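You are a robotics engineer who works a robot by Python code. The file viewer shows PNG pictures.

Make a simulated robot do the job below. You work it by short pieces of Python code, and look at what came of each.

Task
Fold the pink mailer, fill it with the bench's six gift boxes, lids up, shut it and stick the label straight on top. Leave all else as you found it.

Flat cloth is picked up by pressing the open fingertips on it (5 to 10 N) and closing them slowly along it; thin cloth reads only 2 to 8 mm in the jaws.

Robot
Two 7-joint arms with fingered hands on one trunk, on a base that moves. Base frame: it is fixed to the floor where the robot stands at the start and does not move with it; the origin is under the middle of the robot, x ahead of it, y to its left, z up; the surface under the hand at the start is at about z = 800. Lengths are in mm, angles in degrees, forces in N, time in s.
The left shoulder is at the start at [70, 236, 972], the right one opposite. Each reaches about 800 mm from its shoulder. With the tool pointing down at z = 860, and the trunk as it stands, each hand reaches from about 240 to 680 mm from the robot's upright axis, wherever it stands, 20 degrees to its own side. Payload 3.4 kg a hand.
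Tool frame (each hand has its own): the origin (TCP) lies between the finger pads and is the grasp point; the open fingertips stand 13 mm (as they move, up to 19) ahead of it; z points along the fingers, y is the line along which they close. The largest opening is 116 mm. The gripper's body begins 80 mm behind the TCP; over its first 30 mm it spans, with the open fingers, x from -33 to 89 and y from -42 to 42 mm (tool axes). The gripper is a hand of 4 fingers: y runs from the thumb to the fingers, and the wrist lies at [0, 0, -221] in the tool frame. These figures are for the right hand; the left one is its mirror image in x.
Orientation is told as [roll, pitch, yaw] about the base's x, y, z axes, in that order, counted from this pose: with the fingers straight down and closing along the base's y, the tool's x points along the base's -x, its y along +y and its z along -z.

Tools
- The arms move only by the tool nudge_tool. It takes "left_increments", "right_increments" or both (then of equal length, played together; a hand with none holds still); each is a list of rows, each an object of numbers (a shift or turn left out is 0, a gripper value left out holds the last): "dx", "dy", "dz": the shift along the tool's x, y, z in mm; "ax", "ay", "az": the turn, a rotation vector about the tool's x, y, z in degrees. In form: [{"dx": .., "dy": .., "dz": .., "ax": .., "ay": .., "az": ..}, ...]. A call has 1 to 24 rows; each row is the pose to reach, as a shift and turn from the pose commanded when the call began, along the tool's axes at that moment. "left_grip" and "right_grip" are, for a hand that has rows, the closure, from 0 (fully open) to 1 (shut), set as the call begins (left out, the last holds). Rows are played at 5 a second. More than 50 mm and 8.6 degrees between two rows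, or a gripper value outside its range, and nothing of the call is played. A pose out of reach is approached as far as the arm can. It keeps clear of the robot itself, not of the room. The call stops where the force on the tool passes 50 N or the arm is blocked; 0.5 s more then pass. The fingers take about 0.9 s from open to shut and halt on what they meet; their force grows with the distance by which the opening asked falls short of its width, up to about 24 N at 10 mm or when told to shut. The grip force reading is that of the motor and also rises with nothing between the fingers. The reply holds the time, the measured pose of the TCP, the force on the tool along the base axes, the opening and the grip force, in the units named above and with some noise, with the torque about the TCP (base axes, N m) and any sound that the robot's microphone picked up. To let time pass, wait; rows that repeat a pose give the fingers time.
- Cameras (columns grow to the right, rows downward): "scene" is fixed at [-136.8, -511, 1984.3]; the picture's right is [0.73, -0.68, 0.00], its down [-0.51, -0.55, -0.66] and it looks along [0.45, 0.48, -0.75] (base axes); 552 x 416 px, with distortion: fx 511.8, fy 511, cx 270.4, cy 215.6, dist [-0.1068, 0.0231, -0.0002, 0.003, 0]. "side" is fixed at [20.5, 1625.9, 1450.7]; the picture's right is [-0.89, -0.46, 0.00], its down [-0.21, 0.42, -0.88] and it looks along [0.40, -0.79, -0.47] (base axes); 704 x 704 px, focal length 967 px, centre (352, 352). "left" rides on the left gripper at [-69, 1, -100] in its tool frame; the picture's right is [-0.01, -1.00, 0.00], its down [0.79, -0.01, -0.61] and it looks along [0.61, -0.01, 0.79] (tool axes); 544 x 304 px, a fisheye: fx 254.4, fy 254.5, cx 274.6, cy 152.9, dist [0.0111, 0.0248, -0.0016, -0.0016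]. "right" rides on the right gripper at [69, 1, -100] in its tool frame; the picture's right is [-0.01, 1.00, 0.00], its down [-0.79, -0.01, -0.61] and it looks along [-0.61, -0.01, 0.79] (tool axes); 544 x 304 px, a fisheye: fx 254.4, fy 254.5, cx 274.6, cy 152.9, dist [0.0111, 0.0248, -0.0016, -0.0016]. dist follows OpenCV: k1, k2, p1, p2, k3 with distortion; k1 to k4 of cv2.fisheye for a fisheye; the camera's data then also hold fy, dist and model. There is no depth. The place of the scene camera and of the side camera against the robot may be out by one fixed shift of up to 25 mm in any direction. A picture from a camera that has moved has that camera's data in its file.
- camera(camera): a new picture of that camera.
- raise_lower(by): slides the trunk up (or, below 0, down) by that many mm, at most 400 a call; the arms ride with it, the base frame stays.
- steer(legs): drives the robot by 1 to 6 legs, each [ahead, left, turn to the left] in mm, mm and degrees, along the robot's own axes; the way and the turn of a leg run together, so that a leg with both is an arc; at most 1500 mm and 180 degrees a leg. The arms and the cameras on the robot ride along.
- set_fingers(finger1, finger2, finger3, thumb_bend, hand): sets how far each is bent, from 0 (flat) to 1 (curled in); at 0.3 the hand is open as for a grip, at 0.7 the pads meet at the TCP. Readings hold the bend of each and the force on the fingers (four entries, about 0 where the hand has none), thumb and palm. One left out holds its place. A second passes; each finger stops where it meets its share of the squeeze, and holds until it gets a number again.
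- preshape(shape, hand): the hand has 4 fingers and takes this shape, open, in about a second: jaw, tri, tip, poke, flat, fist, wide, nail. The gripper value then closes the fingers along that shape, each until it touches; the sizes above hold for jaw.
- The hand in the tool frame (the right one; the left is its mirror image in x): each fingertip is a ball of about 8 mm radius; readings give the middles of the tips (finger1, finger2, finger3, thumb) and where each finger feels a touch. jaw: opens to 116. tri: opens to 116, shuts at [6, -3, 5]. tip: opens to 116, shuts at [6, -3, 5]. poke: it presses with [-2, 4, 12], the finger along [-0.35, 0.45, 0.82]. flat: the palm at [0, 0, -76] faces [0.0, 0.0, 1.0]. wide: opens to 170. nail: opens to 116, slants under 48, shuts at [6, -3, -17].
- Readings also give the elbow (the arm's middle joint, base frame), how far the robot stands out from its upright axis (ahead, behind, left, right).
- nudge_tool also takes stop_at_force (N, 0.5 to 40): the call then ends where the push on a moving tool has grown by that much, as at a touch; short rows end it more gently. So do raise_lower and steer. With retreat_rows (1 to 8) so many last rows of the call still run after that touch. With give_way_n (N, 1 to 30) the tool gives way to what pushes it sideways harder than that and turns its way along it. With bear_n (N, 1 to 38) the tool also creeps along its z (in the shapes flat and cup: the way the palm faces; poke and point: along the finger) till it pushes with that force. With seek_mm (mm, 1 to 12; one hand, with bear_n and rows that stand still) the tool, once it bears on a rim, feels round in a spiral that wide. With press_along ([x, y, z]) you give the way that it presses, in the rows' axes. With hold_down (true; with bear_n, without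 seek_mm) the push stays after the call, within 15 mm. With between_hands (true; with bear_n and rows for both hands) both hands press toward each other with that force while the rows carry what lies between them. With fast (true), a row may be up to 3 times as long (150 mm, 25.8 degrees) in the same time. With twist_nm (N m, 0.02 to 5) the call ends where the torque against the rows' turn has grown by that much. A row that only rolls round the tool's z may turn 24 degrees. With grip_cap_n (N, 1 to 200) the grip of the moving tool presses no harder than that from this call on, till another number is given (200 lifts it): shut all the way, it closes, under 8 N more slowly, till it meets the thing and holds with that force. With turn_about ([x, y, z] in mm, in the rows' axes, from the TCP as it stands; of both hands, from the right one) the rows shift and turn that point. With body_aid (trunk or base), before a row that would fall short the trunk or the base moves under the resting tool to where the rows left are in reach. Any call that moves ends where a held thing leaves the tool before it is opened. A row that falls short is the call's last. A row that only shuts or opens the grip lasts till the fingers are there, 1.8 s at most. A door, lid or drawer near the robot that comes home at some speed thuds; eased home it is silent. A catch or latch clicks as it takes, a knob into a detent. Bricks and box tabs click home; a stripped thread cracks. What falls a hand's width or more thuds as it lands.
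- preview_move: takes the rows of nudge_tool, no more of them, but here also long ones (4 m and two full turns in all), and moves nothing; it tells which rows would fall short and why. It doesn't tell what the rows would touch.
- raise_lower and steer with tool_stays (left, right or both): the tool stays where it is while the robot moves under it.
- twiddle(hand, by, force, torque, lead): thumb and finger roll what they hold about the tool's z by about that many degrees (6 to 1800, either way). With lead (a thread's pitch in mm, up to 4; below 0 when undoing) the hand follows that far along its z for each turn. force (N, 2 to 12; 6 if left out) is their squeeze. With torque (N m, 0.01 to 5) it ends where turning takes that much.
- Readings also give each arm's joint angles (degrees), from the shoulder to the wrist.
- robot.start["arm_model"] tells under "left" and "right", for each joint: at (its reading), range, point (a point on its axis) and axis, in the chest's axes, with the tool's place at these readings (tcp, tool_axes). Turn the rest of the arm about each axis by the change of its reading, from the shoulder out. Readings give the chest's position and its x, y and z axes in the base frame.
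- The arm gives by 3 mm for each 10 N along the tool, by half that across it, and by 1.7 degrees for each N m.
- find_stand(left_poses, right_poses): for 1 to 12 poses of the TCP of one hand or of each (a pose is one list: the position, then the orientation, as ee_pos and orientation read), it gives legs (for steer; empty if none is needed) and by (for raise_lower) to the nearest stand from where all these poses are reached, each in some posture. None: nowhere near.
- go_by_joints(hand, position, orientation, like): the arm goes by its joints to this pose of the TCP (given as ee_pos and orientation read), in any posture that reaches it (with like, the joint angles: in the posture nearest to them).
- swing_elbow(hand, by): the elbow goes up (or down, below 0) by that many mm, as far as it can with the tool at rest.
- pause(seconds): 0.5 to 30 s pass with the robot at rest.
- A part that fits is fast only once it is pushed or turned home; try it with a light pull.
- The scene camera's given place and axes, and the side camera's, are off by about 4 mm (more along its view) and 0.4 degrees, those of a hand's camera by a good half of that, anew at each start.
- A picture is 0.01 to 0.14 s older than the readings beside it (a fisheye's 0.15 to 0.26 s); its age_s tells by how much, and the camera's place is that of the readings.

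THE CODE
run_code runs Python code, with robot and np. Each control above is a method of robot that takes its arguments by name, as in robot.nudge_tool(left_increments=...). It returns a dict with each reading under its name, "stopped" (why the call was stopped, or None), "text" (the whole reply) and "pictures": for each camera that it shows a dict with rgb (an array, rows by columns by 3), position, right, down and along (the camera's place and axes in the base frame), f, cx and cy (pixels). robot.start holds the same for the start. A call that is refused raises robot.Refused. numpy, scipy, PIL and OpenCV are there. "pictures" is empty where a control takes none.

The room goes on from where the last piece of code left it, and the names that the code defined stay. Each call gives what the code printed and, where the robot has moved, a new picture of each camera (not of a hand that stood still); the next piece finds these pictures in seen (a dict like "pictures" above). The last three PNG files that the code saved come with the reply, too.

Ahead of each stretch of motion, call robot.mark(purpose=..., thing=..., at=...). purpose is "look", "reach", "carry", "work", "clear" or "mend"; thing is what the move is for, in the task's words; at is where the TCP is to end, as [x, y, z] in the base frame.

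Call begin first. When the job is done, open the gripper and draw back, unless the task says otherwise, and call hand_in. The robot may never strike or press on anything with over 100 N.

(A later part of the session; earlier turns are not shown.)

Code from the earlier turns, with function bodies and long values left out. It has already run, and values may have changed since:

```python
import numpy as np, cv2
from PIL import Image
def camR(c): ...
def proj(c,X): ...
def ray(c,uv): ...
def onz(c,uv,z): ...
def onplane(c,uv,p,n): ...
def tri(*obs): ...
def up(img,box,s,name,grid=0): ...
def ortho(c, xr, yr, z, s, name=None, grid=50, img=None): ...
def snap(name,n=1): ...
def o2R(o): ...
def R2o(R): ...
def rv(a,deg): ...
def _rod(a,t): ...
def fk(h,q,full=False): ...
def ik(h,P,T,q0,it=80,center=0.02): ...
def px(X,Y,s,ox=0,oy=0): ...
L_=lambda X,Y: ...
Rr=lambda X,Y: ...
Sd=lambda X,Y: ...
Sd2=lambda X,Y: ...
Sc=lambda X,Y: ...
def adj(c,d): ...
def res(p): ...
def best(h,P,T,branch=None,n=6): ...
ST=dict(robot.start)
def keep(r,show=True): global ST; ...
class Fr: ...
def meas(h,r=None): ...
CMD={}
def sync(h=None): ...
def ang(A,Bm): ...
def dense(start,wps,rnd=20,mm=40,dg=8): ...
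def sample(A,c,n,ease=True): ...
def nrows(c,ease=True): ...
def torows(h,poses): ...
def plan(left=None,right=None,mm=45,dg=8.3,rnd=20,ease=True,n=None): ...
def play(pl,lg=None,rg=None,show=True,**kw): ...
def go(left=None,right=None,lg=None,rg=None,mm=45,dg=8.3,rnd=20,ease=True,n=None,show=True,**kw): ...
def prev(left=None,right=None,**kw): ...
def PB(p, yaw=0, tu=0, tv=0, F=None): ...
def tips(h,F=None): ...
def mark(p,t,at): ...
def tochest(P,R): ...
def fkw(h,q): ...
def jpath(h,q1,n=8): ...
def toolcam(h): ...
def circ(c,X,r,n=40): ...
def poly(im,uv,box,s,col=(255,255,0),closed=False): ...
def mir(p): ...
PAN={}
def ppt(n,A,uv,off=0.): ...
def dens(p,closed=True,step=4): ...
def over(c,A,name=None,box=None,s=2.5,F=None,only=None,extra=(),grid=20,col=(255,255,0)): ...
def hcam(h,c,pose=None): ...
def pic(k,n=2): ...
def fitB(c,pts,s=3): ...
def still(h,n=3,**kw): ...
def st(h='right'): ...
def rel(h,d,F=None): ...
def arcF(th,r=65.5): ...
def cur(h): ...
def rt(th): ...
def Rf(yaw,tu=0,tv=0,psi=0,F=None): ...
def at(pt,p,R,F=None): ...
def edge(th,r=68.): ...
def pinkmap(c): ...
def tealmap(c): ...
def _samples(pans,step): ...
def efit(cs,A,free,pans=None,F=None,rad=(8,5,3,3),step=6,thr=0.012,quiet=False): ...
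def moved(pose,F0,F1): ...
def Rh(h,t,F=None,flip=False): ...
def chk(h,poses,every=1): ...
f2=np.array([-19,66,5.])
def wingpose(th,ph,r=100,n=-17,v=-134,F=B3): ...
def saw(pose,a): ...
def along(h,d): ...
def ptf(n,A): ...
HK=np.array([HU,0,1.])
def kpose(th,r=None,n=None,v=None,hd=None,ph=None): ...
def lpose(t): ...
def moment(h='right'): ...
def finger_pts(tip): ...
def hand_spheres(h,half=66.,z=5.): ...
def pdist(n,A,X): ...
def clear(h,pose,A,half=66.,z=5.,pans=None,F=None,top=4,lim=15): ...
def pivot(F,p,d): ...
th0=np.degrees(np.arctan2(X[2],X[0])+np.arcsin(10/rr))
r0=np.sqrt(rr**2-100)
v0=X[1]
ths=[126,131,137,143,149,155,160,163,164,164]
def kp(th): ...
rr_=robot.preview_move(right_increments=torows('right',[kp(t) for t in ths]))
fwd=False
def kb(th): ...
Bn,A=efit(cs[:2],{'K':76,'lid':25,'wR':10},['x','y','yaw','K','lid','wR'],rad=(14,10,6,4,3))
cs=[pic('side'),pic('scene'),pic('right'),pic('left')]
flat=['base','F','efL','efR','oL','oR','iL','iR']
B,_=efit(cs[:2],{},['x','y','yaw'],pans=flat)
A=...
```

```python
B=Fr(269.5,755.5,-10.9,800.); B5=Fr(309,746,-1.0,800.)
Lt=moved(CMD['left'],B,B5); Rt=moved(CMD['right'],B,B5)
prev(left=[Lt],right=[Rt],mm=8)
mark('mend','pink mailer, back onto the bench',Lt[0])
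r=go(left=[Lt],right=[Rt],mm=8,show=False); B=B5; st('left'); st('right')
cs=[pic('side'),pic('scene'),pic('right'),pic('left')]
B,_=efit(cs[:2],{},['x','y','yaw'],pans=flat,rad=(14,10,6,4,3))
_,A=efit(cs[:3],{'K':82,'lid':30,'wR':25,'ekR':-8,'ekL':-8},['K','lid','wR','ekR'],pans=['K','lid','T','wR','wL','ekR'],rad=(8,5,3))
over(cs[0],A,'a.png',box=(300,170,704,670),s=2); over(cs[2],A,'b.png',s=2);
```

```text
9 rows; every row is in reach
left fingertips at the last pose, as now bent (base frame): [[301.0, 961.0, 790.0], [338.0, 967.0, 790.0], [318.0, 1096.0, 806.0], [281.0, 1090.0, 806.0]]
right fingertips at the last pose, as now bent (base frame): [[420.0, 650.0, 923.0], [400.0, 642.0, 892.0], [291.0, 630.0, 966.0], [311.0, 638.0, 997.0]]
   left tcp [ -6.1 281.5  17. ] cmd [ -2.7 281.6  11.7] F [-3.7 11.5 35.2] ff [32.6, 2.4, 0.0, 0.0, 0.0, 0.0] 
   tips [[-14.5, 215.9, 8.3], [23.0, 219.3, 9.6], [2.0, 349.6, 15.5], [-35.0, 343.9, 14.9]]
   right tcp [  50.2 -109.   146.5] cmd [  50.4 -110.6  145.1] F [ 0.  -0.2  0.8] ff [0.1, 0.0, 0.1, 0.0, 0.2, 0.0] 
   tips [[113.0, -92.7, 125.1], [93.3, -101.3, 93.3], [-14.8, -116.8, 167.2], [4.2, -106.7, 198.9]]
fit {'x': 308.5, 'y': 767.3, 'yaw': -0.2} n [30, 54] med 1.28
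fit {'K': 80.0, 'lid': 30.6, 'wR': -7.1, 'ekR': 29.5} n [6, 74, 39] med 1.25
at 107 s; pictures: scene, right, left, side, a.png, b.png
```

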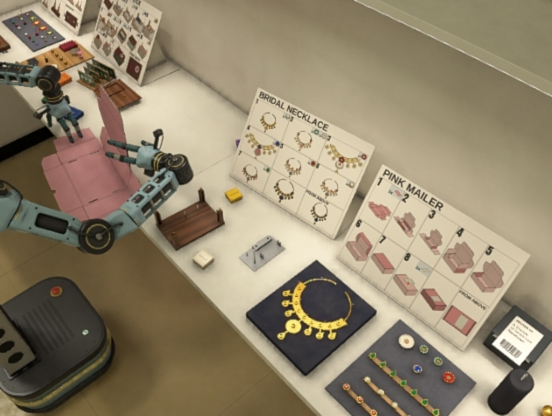

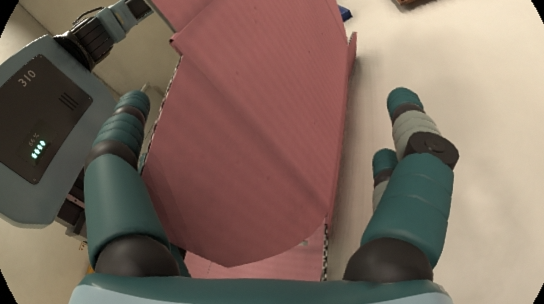

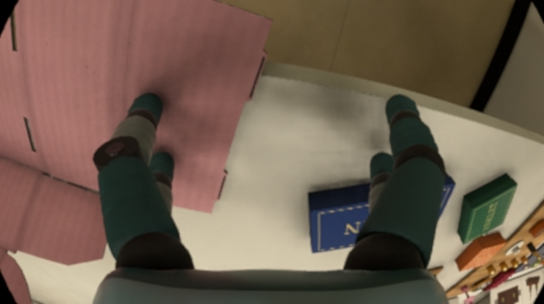

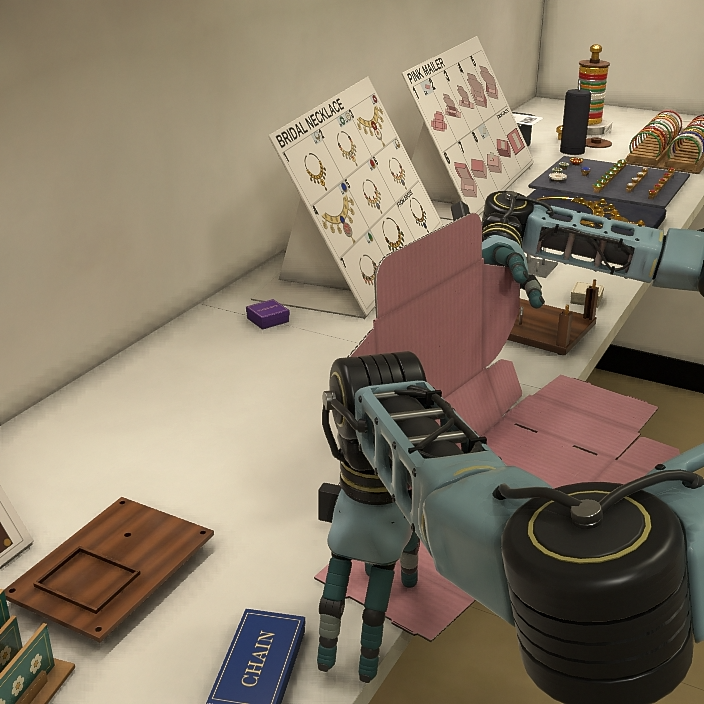

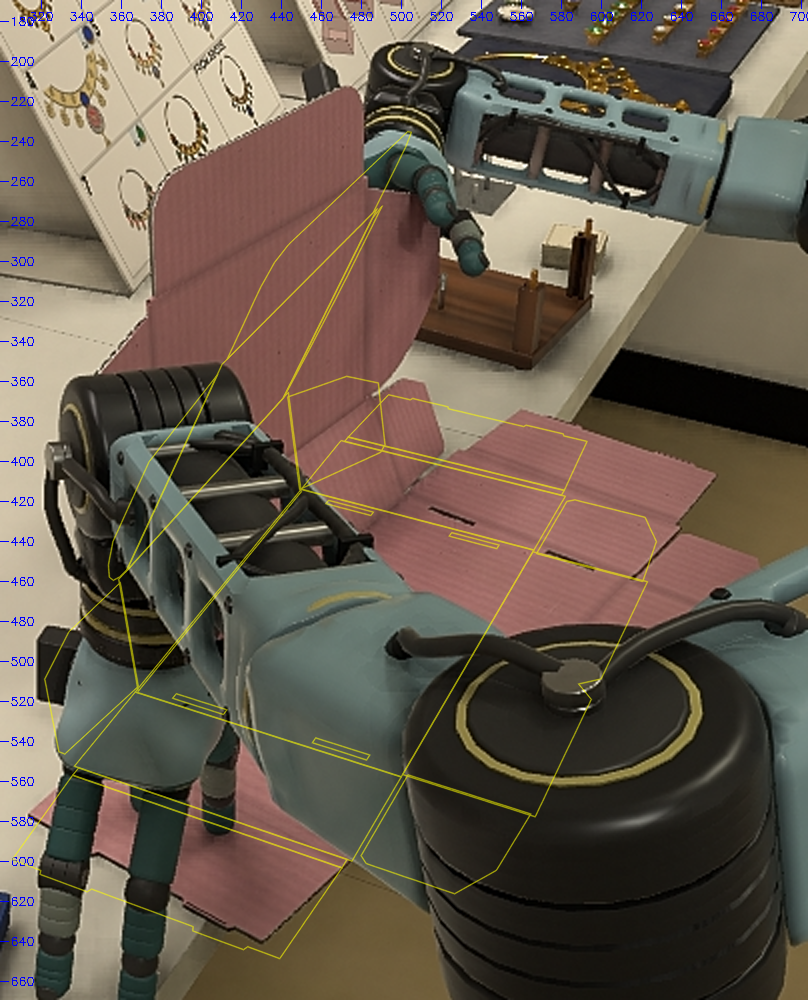

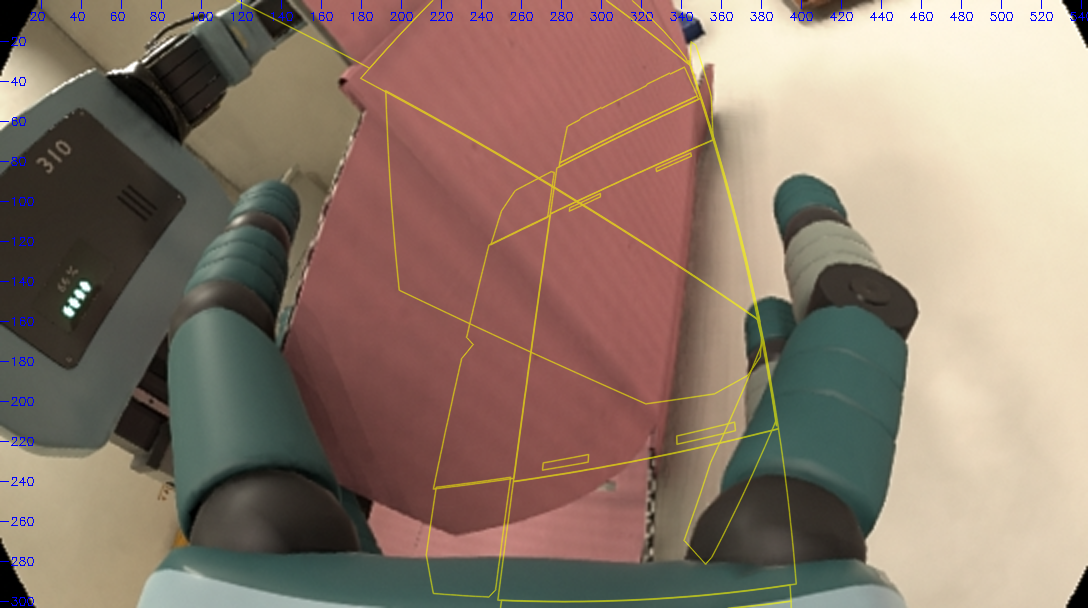

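```python
B,_=efit(cs[:2],{},['x','y','yaw'],pans=flat,F=Fr(269.5,755.5,-10.9,800.))
Bg=Fr(280,752,-8,800.)
mark('mend','base of the pink mailer',Bg.w([0,34,40]))
r=go(left=[rel('left',[0,0,35]),PB([-12,170,62],-180,F=Bg),PB([-4,34,42],-180,F=Bg)],mm=40,rnd=15,show=False); st('left'); st('right')
cs=[pic('side'),pic('scene'),pic('right'),pic('left')]
for F_ in (B,Bg,Fr(295,750,-4,800.)):
    Bn,_=efit(cs[:2]+cs[3:],{},['x','y','yaw'],pans=flat,F=F_,rad=(12,8,5,3))
over(cs[3],{'K':70,'lid':25},'a.png',s=2,F=Bn);
```

```text
fit {'x': 269.1, 'y': 753.2, 'yaw': -10.8} n [126, 103] med 1.22
  ! off by [ -3.3  -1.1 -19.5]
   left tcp [ 2.2 32.9 22.5] cmd [ 2.2 32.9 22.5] F [ 1.1 -0.3  0.9] ff [0.0, 0.0, 0.0, 0.0, 0.1, 0.1] 
   tips [[-14.2, -33.4, 15.6], [24.1, -32.1, 14.1], [17.8, 99.6, 20.0], [-19.6, 98.0, 20.1]]
   right tcp [ 112.3 -100.3  142.8] cmd [109.  -99.9 145.1] F [-0.4  1.2 -0.3] ff [0.1, 0.1, 0.0, 0.1, 0.2, 0.1] 
   tips [[171.4, -73.6, 121.2], [153.3, -85.4, 89.4], [49.6, -118.8, 163.8], [67.7, -105.5, 194.4]]
fit {'x': 269.7, 'y': 755.9, 'yaw': -11.1} n [113, 104, 67] med 0.98
fit {'x': 269.6, 'y': 755.8, 'yaw': -11.1} n [113, 103, 67] med 0.97
fit {'x': 269.7, 'y': 755.9, 'yaw': -11.1} n [112, 101, 65] med 0.99
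at 110 s; pictures: scene, left, side, a.png
```

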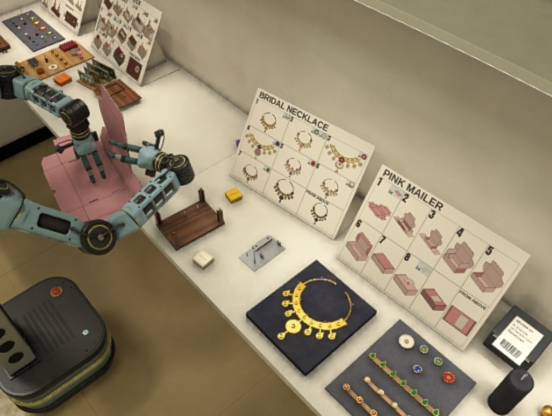

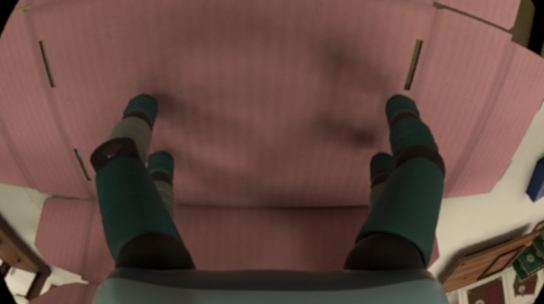

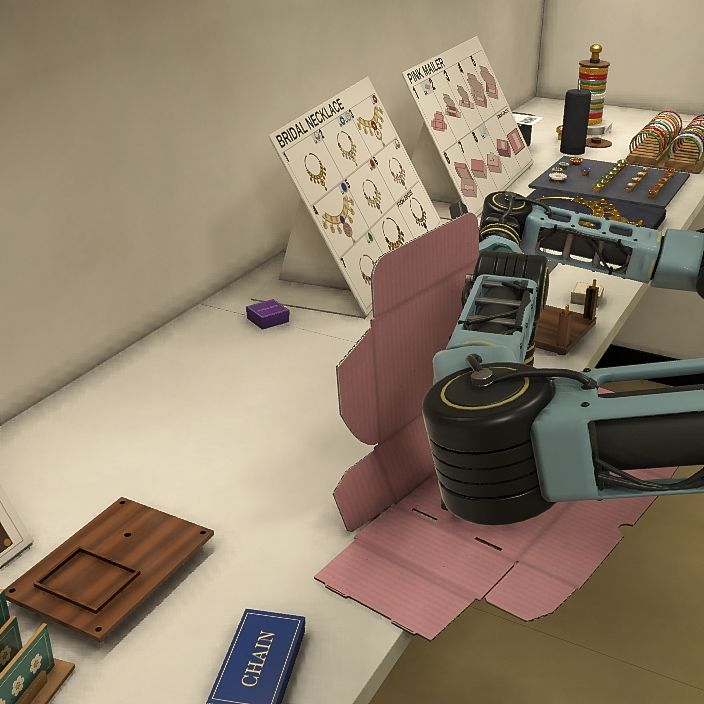

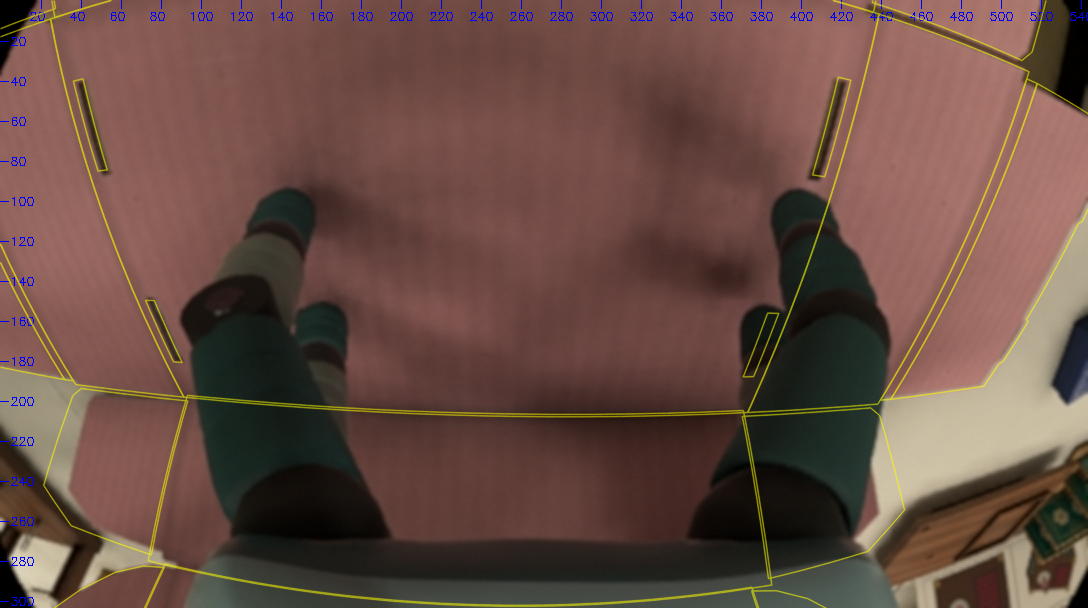

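```python
src=open('lib3.py').read().replace("CMD[h][1] if ang(R,CMD[h][1])<1.5 else R)","CMD[h][1] if (ang(R,CMD[h][1])<1.2 or ('bear_n' in kw and not r['stopped'])) else (R if np.linalg.norm(F)<3 else Rot.from_rotvec(-np.radians(1.7)*np.array(r[h+'_torque'])).as_matrix()@R))")
open('lib3.py','w').write(src); _c=dict(CMD); exec(src); CMD.update(_c)
B=Fr(269.7,755.9,-11.1,800.); sync()
mark('mend','base of the pink mailer',B.w([6,33,12]))
r=go(left=[PB([6,33,19],-180),PB([6,33,15],-180)],mm=6,rnd=2,show=False); st('left')
r=still('left',3,bear_n=14,show=False); st('left')
B5=Fr(309,746,-1.4,800.)
Lt=moved(CMD['left'],B,Fr(311,746,-0.6,800.))
Rn=CMD['right']
mark('mend','pink mailer, back onto the bench',Lt[0])
r=go(left=[Lt],right=[(Rn[0]+B5.R@np.array([12,0,0]),Rn[1])],mm=8,show=False); B=B5; st('left'); st('right')
cs=[pic('side'),pic('scene'),pic('right'),pic('left')]
B,_=efit(cs[:2]+cs[3:],{},['x','y','yaw'],pans=flat,rad=(12,8,5,3))
_,A=efit(cs[:3],{'K':78,'lid':28,'wR':25,'ekR':-8,'ekL':-8},['K','lid','wR'],pans=['K','lid','T','wR','wL','ekR','ekL'],rad=(10,8,5,3))
over(cs[0],A,'a.png',box=(300,170,704,670),s=2); over(cs[2],A,'b.png',s=2);
```

```text
left tcp [ 6.  34.2 16.6] cmd [ 6. 33. 15.] F [-0.  -0.5  0.4] ff [0.0, 0.1, 0.1, 0.1, 0.0, 0.0] 
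   tips [[-13.0, -31.6, 12.5], [25.3, -32.0, 11.8], [24.5, 100.0, 11.3], [-13.0, 100.0, 10.6]]
   left tcp [ 6.3 32.6 13.9] cmd [ 6.4 32.5  9.7] F [-0.4  0.6 14.1] ff [4.9, 1.7, 3.9, 0.0, 3.7, 0.0] 
   tips [[-12.5, -34.4, 9.3], [25.3, -33.7, 9.7], [25.6, 100.3, 9.9], [-13.6, 99.2, 9.7]]
   left tcp [ 7.6 31.8 13.6] cmd [ 8.  32.7  9.7] F [-4.9 -0.2 14.9] ff [3.8, 2.8, 2.3, 0.0, 6.1, 0.1] 
   tips [[-11.4, -33.4, 7.8], [27.6, -35.0, 7.7], [26.0, 97.8, 9.7], [-11.4, 97.3, 8.4]]
   right tcp [  64.  -109.9  144. ] cmd [  66.3 -111.1  142.8] F [-0.3  0.4  0.4] ff [0.1, 0.1, 0.1, 0.0, 0.0, 0.0] 
   tips [[126.6, -93.1, 122.5], [107.6, -103.4, 91.7], [-1.0, -118.0, 164.9], [19.1, -107.9, 195.6]]
fit {'x': 306.4, 'y': 749.9, 'yaw': -2.3} n [90, 96, 56] med 0.91
fit {'K': 63.3, 'lid': 48.0, 'wR': 31.8} n [40, 93, 83] med 0.76
at 114 s; pictures: scene, right, left, side, a.png, b.png
```

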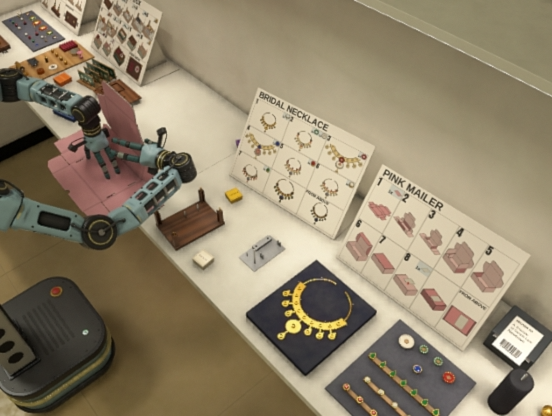

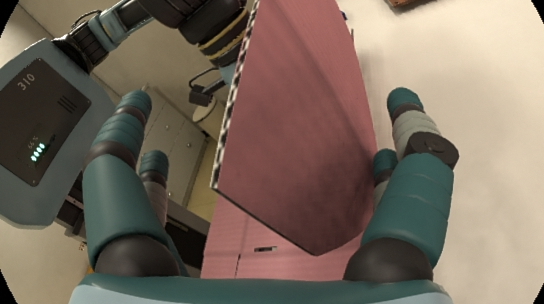

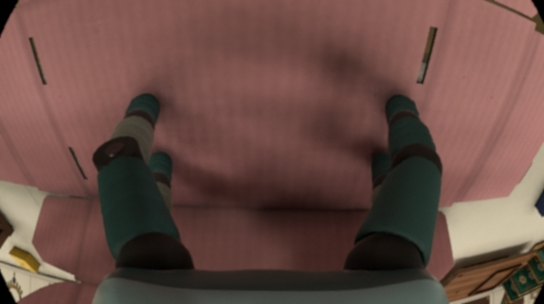

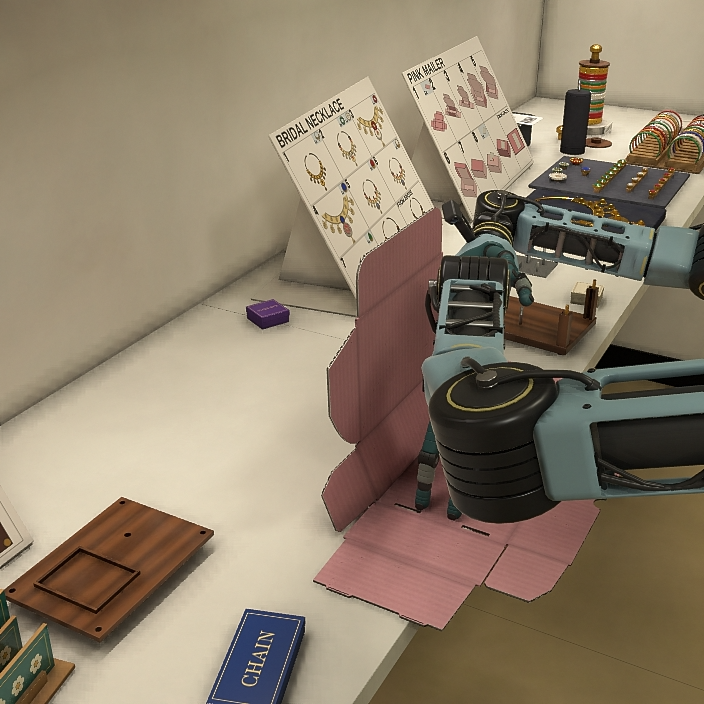

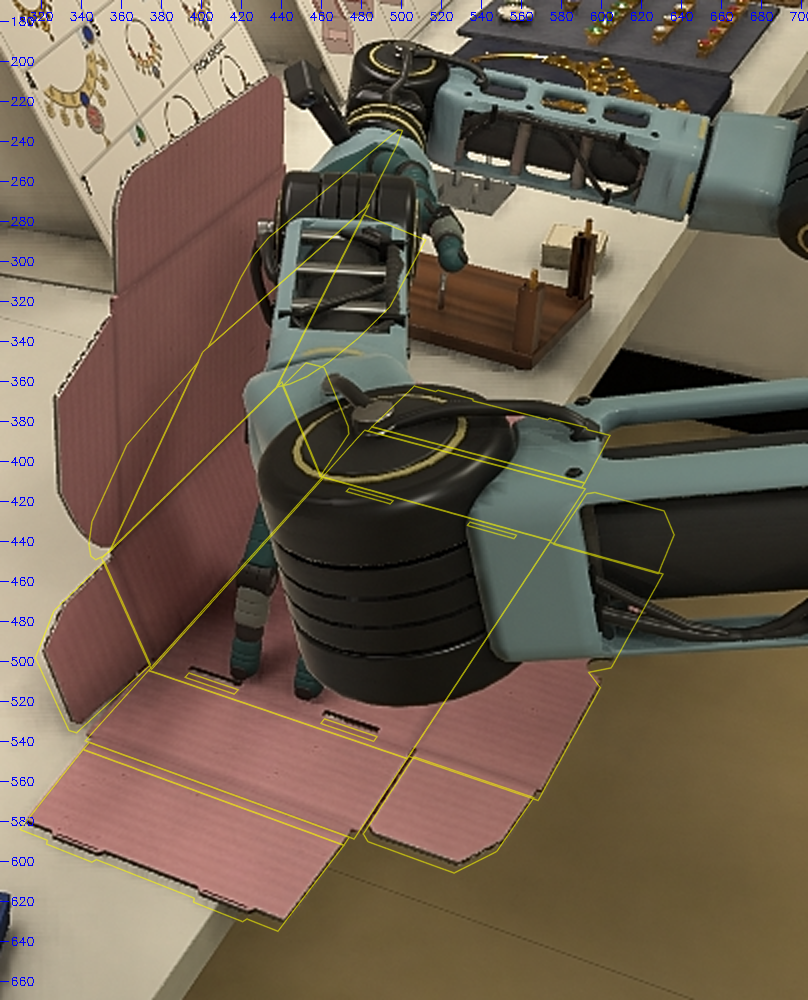

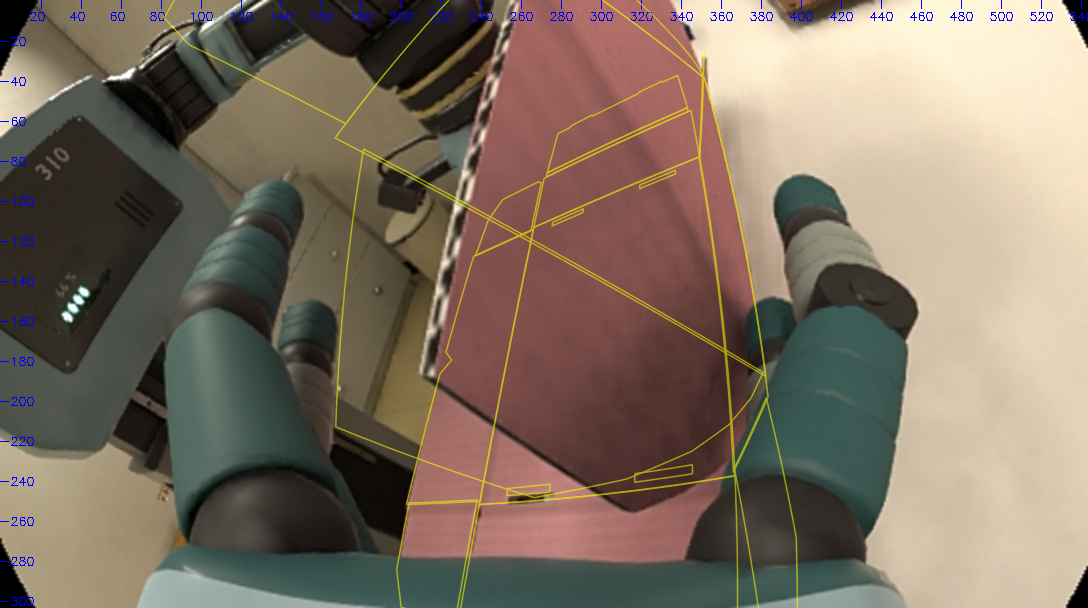

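```python
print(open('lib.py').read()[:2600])
import inspect
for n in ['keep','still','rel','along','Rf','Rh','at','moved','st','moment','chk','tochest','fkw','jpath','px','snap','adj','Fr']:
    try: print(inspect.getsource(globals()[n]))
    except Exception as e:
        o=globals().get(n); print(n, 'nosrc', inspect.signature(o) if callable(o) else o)
print(ST['text'])
cs=pic('side',3); cc=pic('scene',3); cl=pic('left'); cr=pic('right')
Image.fromarray(cs['rgb'].astype(np.uint8)).save('a.png')
Image.fromarray(np.vstack([cl['rgb'],cr['rgb']]).astype(np.uint8)).resize((1088,1216),Image.BICUBIC).save('b.png')
up(cc['rgb'],(0,0,552,416),2,'c.png');
```

```text
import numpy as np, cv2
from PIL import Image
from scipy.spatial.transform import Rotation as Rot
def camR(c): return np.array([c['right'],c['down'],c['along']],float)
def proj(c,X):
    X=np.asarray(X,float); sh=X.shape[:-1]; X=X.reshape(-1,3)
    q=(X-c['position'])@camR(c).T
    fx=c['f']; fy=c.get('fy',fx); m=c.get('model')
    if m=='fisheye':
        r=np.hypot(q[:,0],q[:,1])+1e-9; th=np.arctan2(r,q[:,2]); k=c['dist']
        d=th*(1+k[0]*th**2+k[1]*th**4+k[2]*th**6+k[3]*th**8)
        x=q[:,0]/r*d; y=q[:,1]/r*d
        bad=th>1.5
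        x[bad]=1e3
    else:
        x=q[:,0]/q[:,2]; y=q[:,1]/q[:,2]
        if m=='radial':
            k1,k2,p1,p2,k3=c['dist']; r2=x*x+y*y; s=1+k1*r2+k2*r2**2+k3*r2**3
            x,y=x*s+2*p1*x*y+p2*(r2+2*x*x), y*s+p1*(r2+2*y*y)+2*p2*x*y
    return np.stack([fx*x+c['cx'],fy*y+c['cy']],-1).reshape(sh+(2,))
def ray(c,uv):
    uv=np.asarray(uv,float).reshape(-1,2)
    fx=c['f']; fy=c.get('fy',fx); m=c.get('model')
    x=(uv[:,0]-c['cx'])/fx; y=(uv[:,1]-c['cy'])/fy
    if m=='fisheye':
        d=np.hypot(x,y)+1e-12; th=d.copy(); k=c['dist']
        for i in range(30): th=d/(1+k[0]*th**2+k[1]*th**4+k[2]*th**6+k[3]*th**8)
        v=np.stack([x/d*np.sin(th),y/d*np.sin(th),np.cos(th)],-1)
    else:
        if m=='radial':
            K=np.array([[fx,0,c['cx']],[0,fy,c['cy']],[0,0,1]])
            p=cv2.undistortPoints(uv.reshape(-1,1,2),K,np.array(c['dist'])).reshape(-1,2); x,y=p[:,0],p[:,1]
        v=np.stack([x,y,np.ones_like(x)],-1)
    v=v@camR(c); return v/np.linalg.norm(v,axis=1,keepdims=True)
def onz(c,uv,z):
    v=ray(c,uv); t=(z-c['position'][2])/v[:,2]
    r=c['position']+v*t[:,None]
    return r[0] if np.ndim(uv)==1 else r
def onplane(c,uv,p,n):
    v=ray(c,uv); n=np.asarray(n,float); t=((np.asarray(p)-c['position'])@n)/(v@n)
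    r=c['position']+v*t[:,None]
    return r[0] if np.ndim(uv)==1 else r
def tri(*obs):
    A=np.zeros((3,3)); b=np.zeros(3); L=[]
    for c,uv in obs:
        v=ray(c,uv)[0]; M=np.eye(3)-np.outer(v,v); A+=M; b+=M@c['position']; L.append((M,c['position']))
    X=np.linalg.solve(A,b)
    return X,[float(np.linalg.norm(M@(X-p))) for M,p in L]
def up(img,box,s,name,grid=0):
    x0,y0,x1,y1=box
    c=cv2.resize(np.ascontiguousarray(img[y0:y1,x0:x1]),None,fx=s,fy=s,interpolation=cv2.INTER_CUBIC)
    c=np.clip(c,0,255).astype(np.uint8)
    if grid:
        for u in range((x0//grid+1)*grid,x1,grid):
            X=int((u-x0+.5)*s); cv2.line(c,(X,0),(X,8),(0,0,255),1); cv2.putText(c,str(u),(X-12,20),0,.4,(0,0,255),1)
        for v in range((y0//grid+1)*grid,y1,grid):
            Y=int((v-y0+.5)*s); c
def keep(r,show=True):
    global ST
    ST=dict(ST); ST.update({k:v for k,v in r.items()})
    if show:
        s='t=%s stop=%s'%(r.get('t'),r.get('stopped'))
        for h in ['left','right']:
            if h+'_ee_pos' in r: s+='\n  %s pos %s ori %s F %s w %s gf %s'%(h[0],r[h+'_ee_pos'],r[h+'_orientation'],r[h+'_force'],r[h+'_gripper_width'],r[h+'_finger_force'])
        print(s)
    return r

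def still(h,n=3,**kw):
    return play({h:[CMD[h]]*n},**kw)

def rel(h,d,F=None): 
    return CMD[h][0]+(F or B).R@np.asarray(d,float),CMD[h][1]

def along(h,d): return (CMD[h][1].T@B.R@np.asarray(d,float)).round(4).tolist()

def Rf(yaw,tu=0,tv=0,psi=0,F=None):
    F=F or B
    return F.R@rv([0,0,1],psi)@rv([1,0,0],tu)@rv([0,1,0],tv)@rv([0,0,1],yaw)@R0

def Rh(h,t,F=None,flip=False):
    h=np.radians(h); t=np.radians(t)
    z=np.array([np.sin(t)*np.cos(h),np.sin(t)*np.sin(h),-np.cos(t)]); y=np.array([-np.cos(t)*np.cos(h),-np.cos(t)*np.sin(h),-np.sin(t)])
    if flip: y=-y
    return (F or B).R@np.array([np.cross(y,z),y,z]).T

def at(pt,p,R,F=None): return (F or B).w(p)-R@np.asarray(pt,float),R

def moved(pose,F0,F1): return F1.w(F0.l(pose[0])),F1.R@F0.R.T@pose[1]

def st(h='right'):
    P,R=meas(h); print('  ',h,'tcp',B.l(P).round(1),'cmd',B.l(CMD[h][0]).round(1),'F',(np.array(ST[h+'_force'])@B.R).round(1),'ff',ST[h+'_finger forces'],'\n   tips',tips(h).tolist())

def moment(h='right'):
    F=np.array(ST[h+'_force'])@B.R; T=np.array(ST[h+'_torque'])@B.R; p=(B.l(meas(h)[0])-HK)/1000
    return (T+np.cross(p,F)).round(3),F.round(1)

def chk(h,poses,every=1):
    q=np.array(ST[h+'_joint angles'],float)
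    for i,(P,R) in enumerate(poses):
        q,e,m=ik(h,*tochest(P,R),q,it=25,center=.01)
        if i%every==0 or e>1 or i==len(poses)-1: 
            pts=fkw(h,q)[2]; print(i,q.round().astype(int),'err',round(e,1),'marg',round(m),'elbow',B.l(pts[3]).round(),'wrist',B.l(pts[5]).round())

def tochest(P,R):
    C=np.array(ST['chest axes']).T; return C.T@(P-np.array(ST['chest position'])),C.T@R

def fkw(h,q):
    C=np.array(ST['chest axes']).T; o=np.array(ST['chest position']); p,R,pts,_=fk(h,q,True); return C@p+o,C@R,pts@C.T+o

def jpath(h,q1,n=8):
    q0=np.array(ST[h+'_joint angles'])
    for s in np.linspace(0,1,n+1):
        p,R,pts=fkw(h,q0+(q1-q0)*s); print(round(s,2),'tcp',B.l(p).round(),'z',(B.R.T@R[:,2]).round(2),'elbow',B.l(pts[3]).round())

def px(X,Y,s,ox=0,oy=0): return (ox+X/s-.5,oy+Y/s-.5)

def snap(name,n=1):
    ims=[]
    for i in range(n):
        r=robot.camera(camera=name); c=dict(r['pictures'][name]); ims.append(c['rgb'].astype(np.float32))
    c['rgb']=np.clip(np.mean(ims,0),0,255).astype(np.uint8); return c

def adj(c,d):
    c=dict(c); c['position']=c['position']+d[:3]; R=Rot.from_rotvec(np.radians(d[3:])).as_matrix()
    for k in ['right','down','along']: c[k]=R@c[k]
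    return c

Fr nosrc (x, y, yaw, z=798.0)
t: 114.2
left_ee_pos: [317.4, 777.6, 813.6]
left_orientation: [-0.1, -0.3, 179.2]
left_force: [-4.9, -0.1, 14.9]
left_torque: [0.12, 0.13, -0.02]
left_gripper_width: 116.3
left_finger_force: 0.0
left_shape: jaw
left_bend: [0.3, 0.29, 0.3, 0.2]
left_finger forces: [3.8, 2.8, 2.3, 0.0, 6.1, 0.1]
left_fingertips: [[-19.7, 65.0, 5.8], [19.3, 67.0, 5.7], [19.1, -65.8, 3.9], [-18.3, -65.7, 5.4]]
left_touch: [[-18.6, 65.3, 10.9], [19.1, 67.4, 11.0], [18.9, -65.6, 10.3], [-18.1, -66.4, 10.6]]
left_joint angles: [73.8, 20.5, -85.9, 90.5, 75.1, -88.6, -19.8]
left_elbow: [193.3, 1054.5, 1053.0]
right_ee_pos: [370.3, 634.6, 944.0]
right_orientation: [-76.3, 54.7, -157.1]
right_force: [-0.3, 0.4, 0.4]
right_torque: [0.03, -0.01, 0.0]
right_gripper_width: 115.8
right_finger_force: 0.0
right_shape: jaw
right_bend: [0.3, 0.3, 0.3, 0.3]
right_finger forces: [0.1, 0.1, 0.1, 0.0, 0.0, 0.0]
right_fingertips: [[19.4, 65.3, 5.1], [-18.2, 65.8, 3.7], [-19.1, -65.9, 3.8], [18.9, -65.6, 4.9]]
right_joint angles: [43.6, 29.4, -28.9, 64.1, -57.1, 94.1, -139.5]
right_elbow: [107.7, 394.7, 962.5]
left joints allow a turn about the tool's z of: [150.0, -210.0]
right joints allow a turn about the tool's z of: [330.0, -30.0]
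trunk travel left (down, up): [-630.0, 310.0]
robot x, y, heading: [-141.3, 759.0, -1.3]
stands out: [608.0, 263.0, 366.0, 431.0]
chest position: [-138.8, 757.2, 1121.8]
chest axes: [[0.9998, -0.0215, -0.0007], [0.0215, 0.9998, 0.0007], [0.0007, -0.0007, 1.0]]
at 114 s; pictures: a.png, b.png, c.png
```

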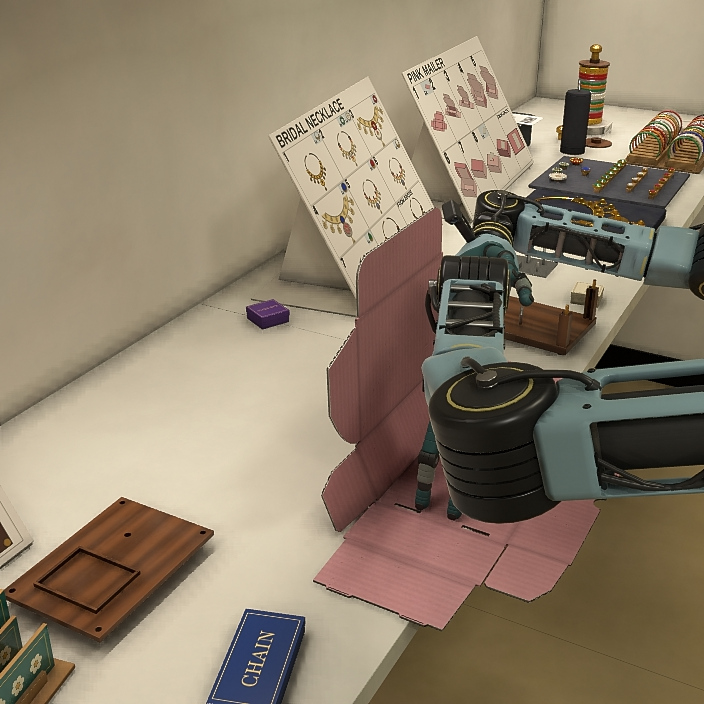

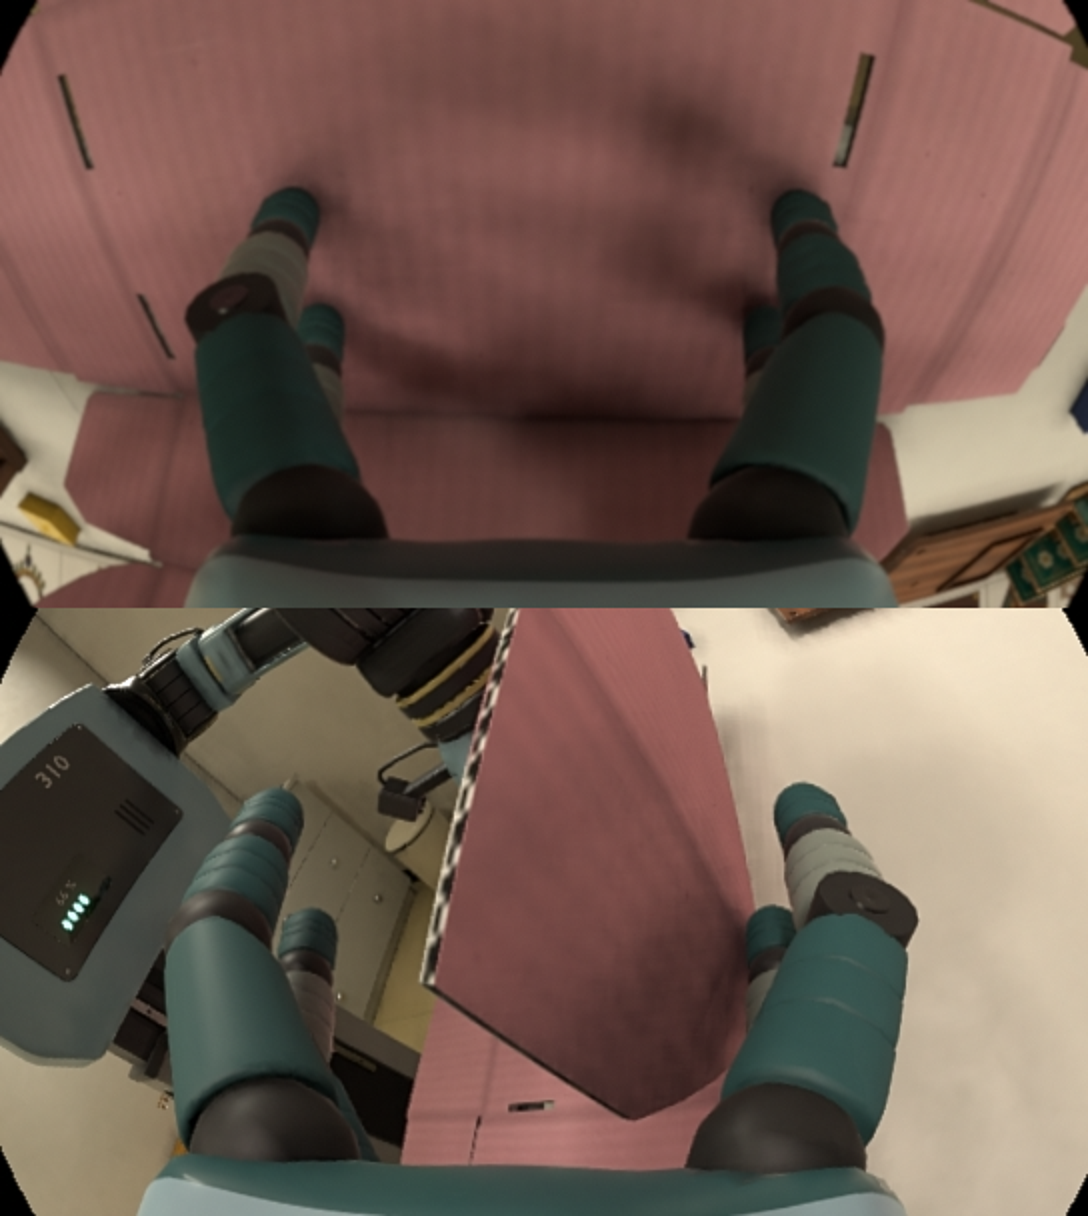

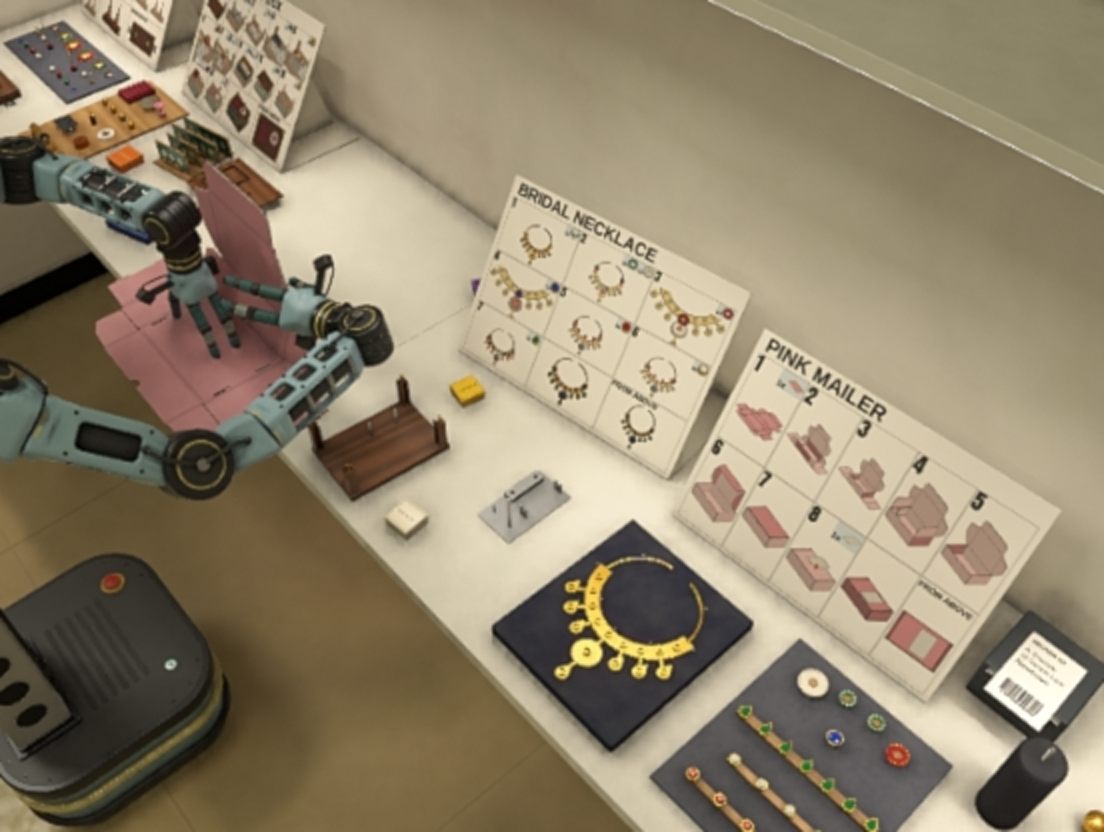

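```python
print(B.o,B.yaw,flat,HK)
A0=dict(K=65,lid=22,wR=28,wL=0,ekL=-8,ekR=-8,T=0)
B1,A1=efit([cs,cl],A0,['x','y','yaw'],pans=['base','oL','iL','efL','F','oR','iR'])
over(cs,A0,'a.png',(280,180,640,660),2.2,F=B1);
over(cr,A0,'b.png',None,2,F=B1);
over(cl,A0,'c.png',None,2,F=B1);
```

```text
[306.36637375 749.92833966 800.        ] -2.307368863569457 ['base', 'F', 'efL', 'efR', 'oL', 'oR', 'iL', 'iR'] [74.5  0.   1. ]
fit {'x': 306.6, 'y': 745.8, 'yaw': -2.2} n [96, 59] med 0.7
at 114 s; pictures: a.png, b.png, c.png
```

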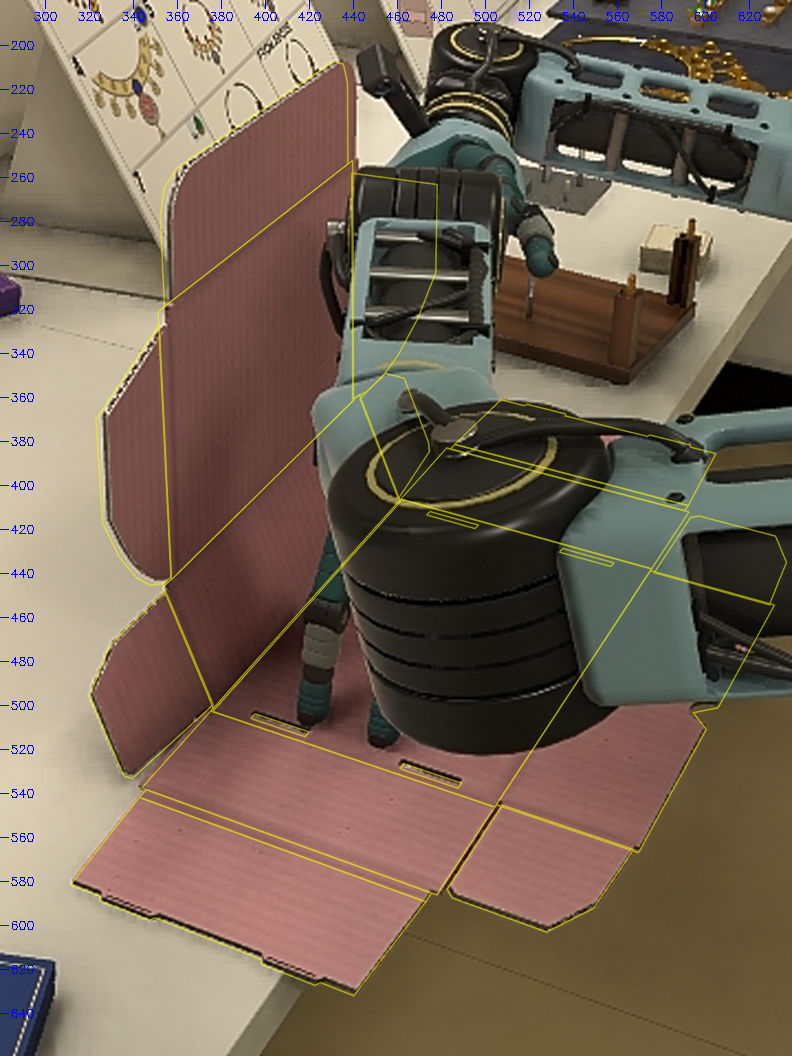

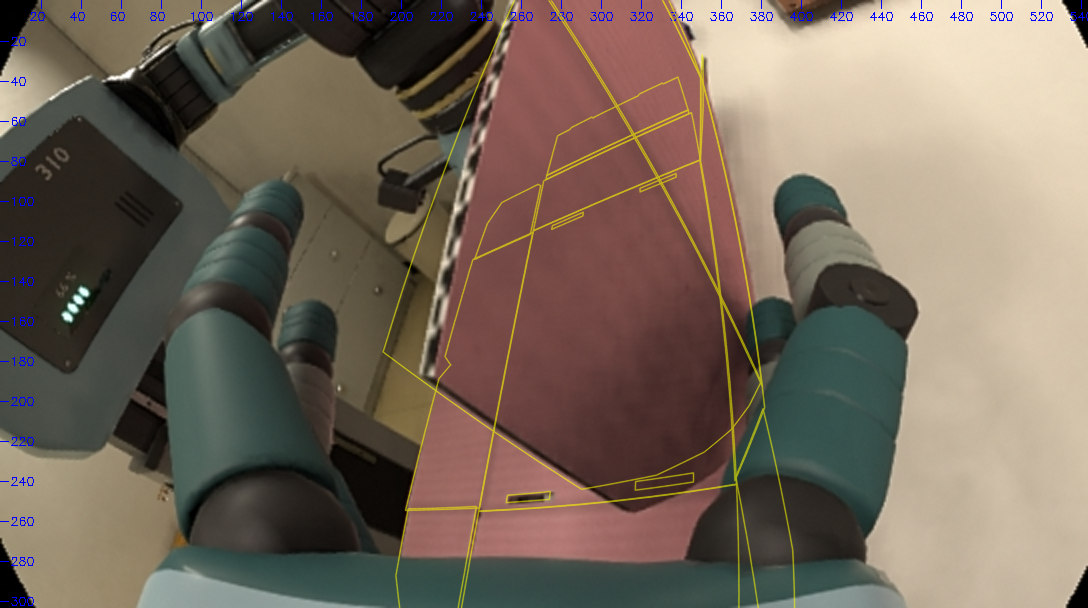

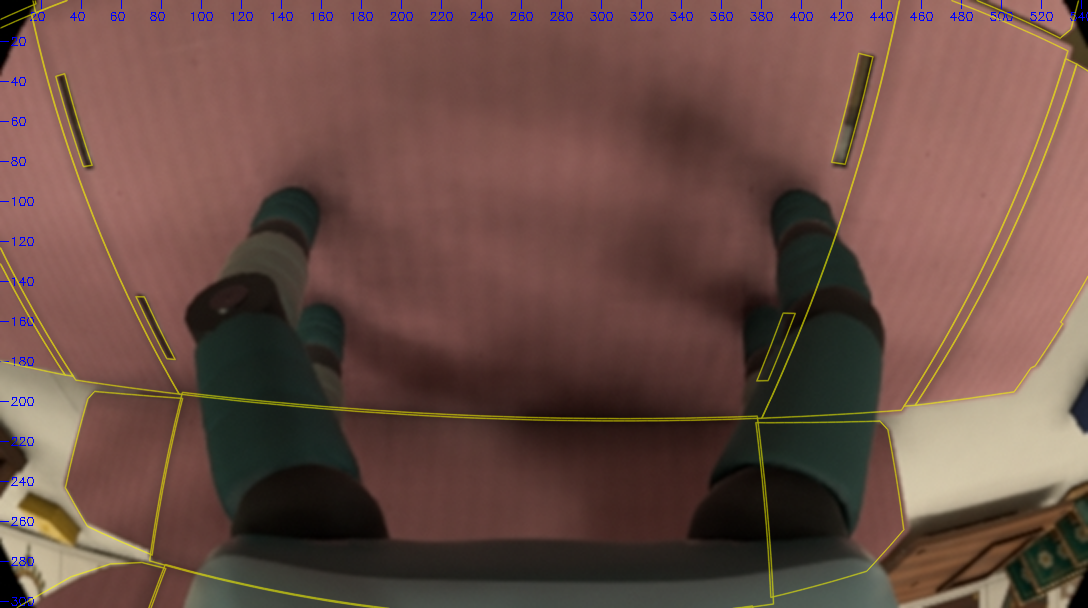

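```python
B=B1
B2,A1=efit([cs,cr,cc],dict(A0,wR=21,wL=2),['K','lid','wR','wL','T','ekL'],pans=['lid','T','wL','wR','ekL'],rad=(5,3,3))
print(clear('left',cur('left'),A1,lim=80,top=6)); print(clear('right',cur('right'),A1,lim=80,top=6))
p,R,pts=fkw('left',ST['left_joint angles']); print(B.l(pts).round())
for n in ['K','lid','T','wR']: print(n,ppt(n,A1,PAN[n][3]).round().tolist())
ring=lambda c,r:[c+r*np.array([np.cos(t),np.sin(t),0]) for t in np.linspace(0,6.3,40)]
w=B.l(pts[5])
over(cs,A1,'a.png',(320,180,560,480),3.5,extra=[ring(w,52)]);
over(cc,A1,'b.png',(30,60,210,230),5.5,extra=[ring(w,52)]);
over(cr,A1,'c.png',None,2);
```

```text
fit {'K': 63.6, 'lid': 25.8, 'wR': 17.4, 'wL': 3.3, 'T': -2.4, 'ekL': -6.1} n [111, 74, 129] med 0.79
[(-1.1, 'base', 'f2_0'), (0.9, 'bench', 'f2_0'), (9.4, 'oL', 'f3_0'), (37.1, 'K', 'f2_0'), (40.7, 'lid', 'bbox'), (43.0, 'ekL', 'f3_0')]
[(-1.3, 'lid', 'f2_0'), (-0.4, 'wR', 'f2_0'), (18.9, 'K', 'f2_0'), (22.9, 'ekR', 'f2_1'), (50.0, 'post', 'wrist'), (72.3, 'T', 'th_2')]
[[-381.  163.  322.]
 [-382.  230.  323.]
 [-308.  260.  301.]
 [-127.  303.  251.]
 [ -66.  223.  241.]
 [   9.   31.  235.]
 [   9.   31.  180.]]
K [[74.0, -114.0, 1.0], [105.0, -114.0, 63.0], [105.0, 114.0, 63.0], [74.0, 114.0, 1.0]]
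lid [[105.0, -106.0, 63.0], [107.0, -106.0, 207.0], [107.0, 106.0, 207.0], [105.0, 106.0, 63.0]]
T [[107.0, -100.0, 207.0], [109.0, -100.0, 252.0], [110.0, -95.0, 264.0], [110.0, -83.0, 269.0], [110.0, 83.0, 269.0], [110.0, 95.0, 264.0], [109.0, 100.0, 252.0], [107.0, 100.0, 207.0]]
wR [[105.0, -106.0, 64.0], [102.0, -115.0, 66.0], [99.0, -125.0, 71.0], [96.0, -137.0, 82.0], [92.0, -150.0, 101.0], [88.0, -162.0, 126.0], [89.0, -162.0, 179.0], [107.0, -106.0, 200.0]]
at 114 s; pictures: a.png, b.png, c.png
```

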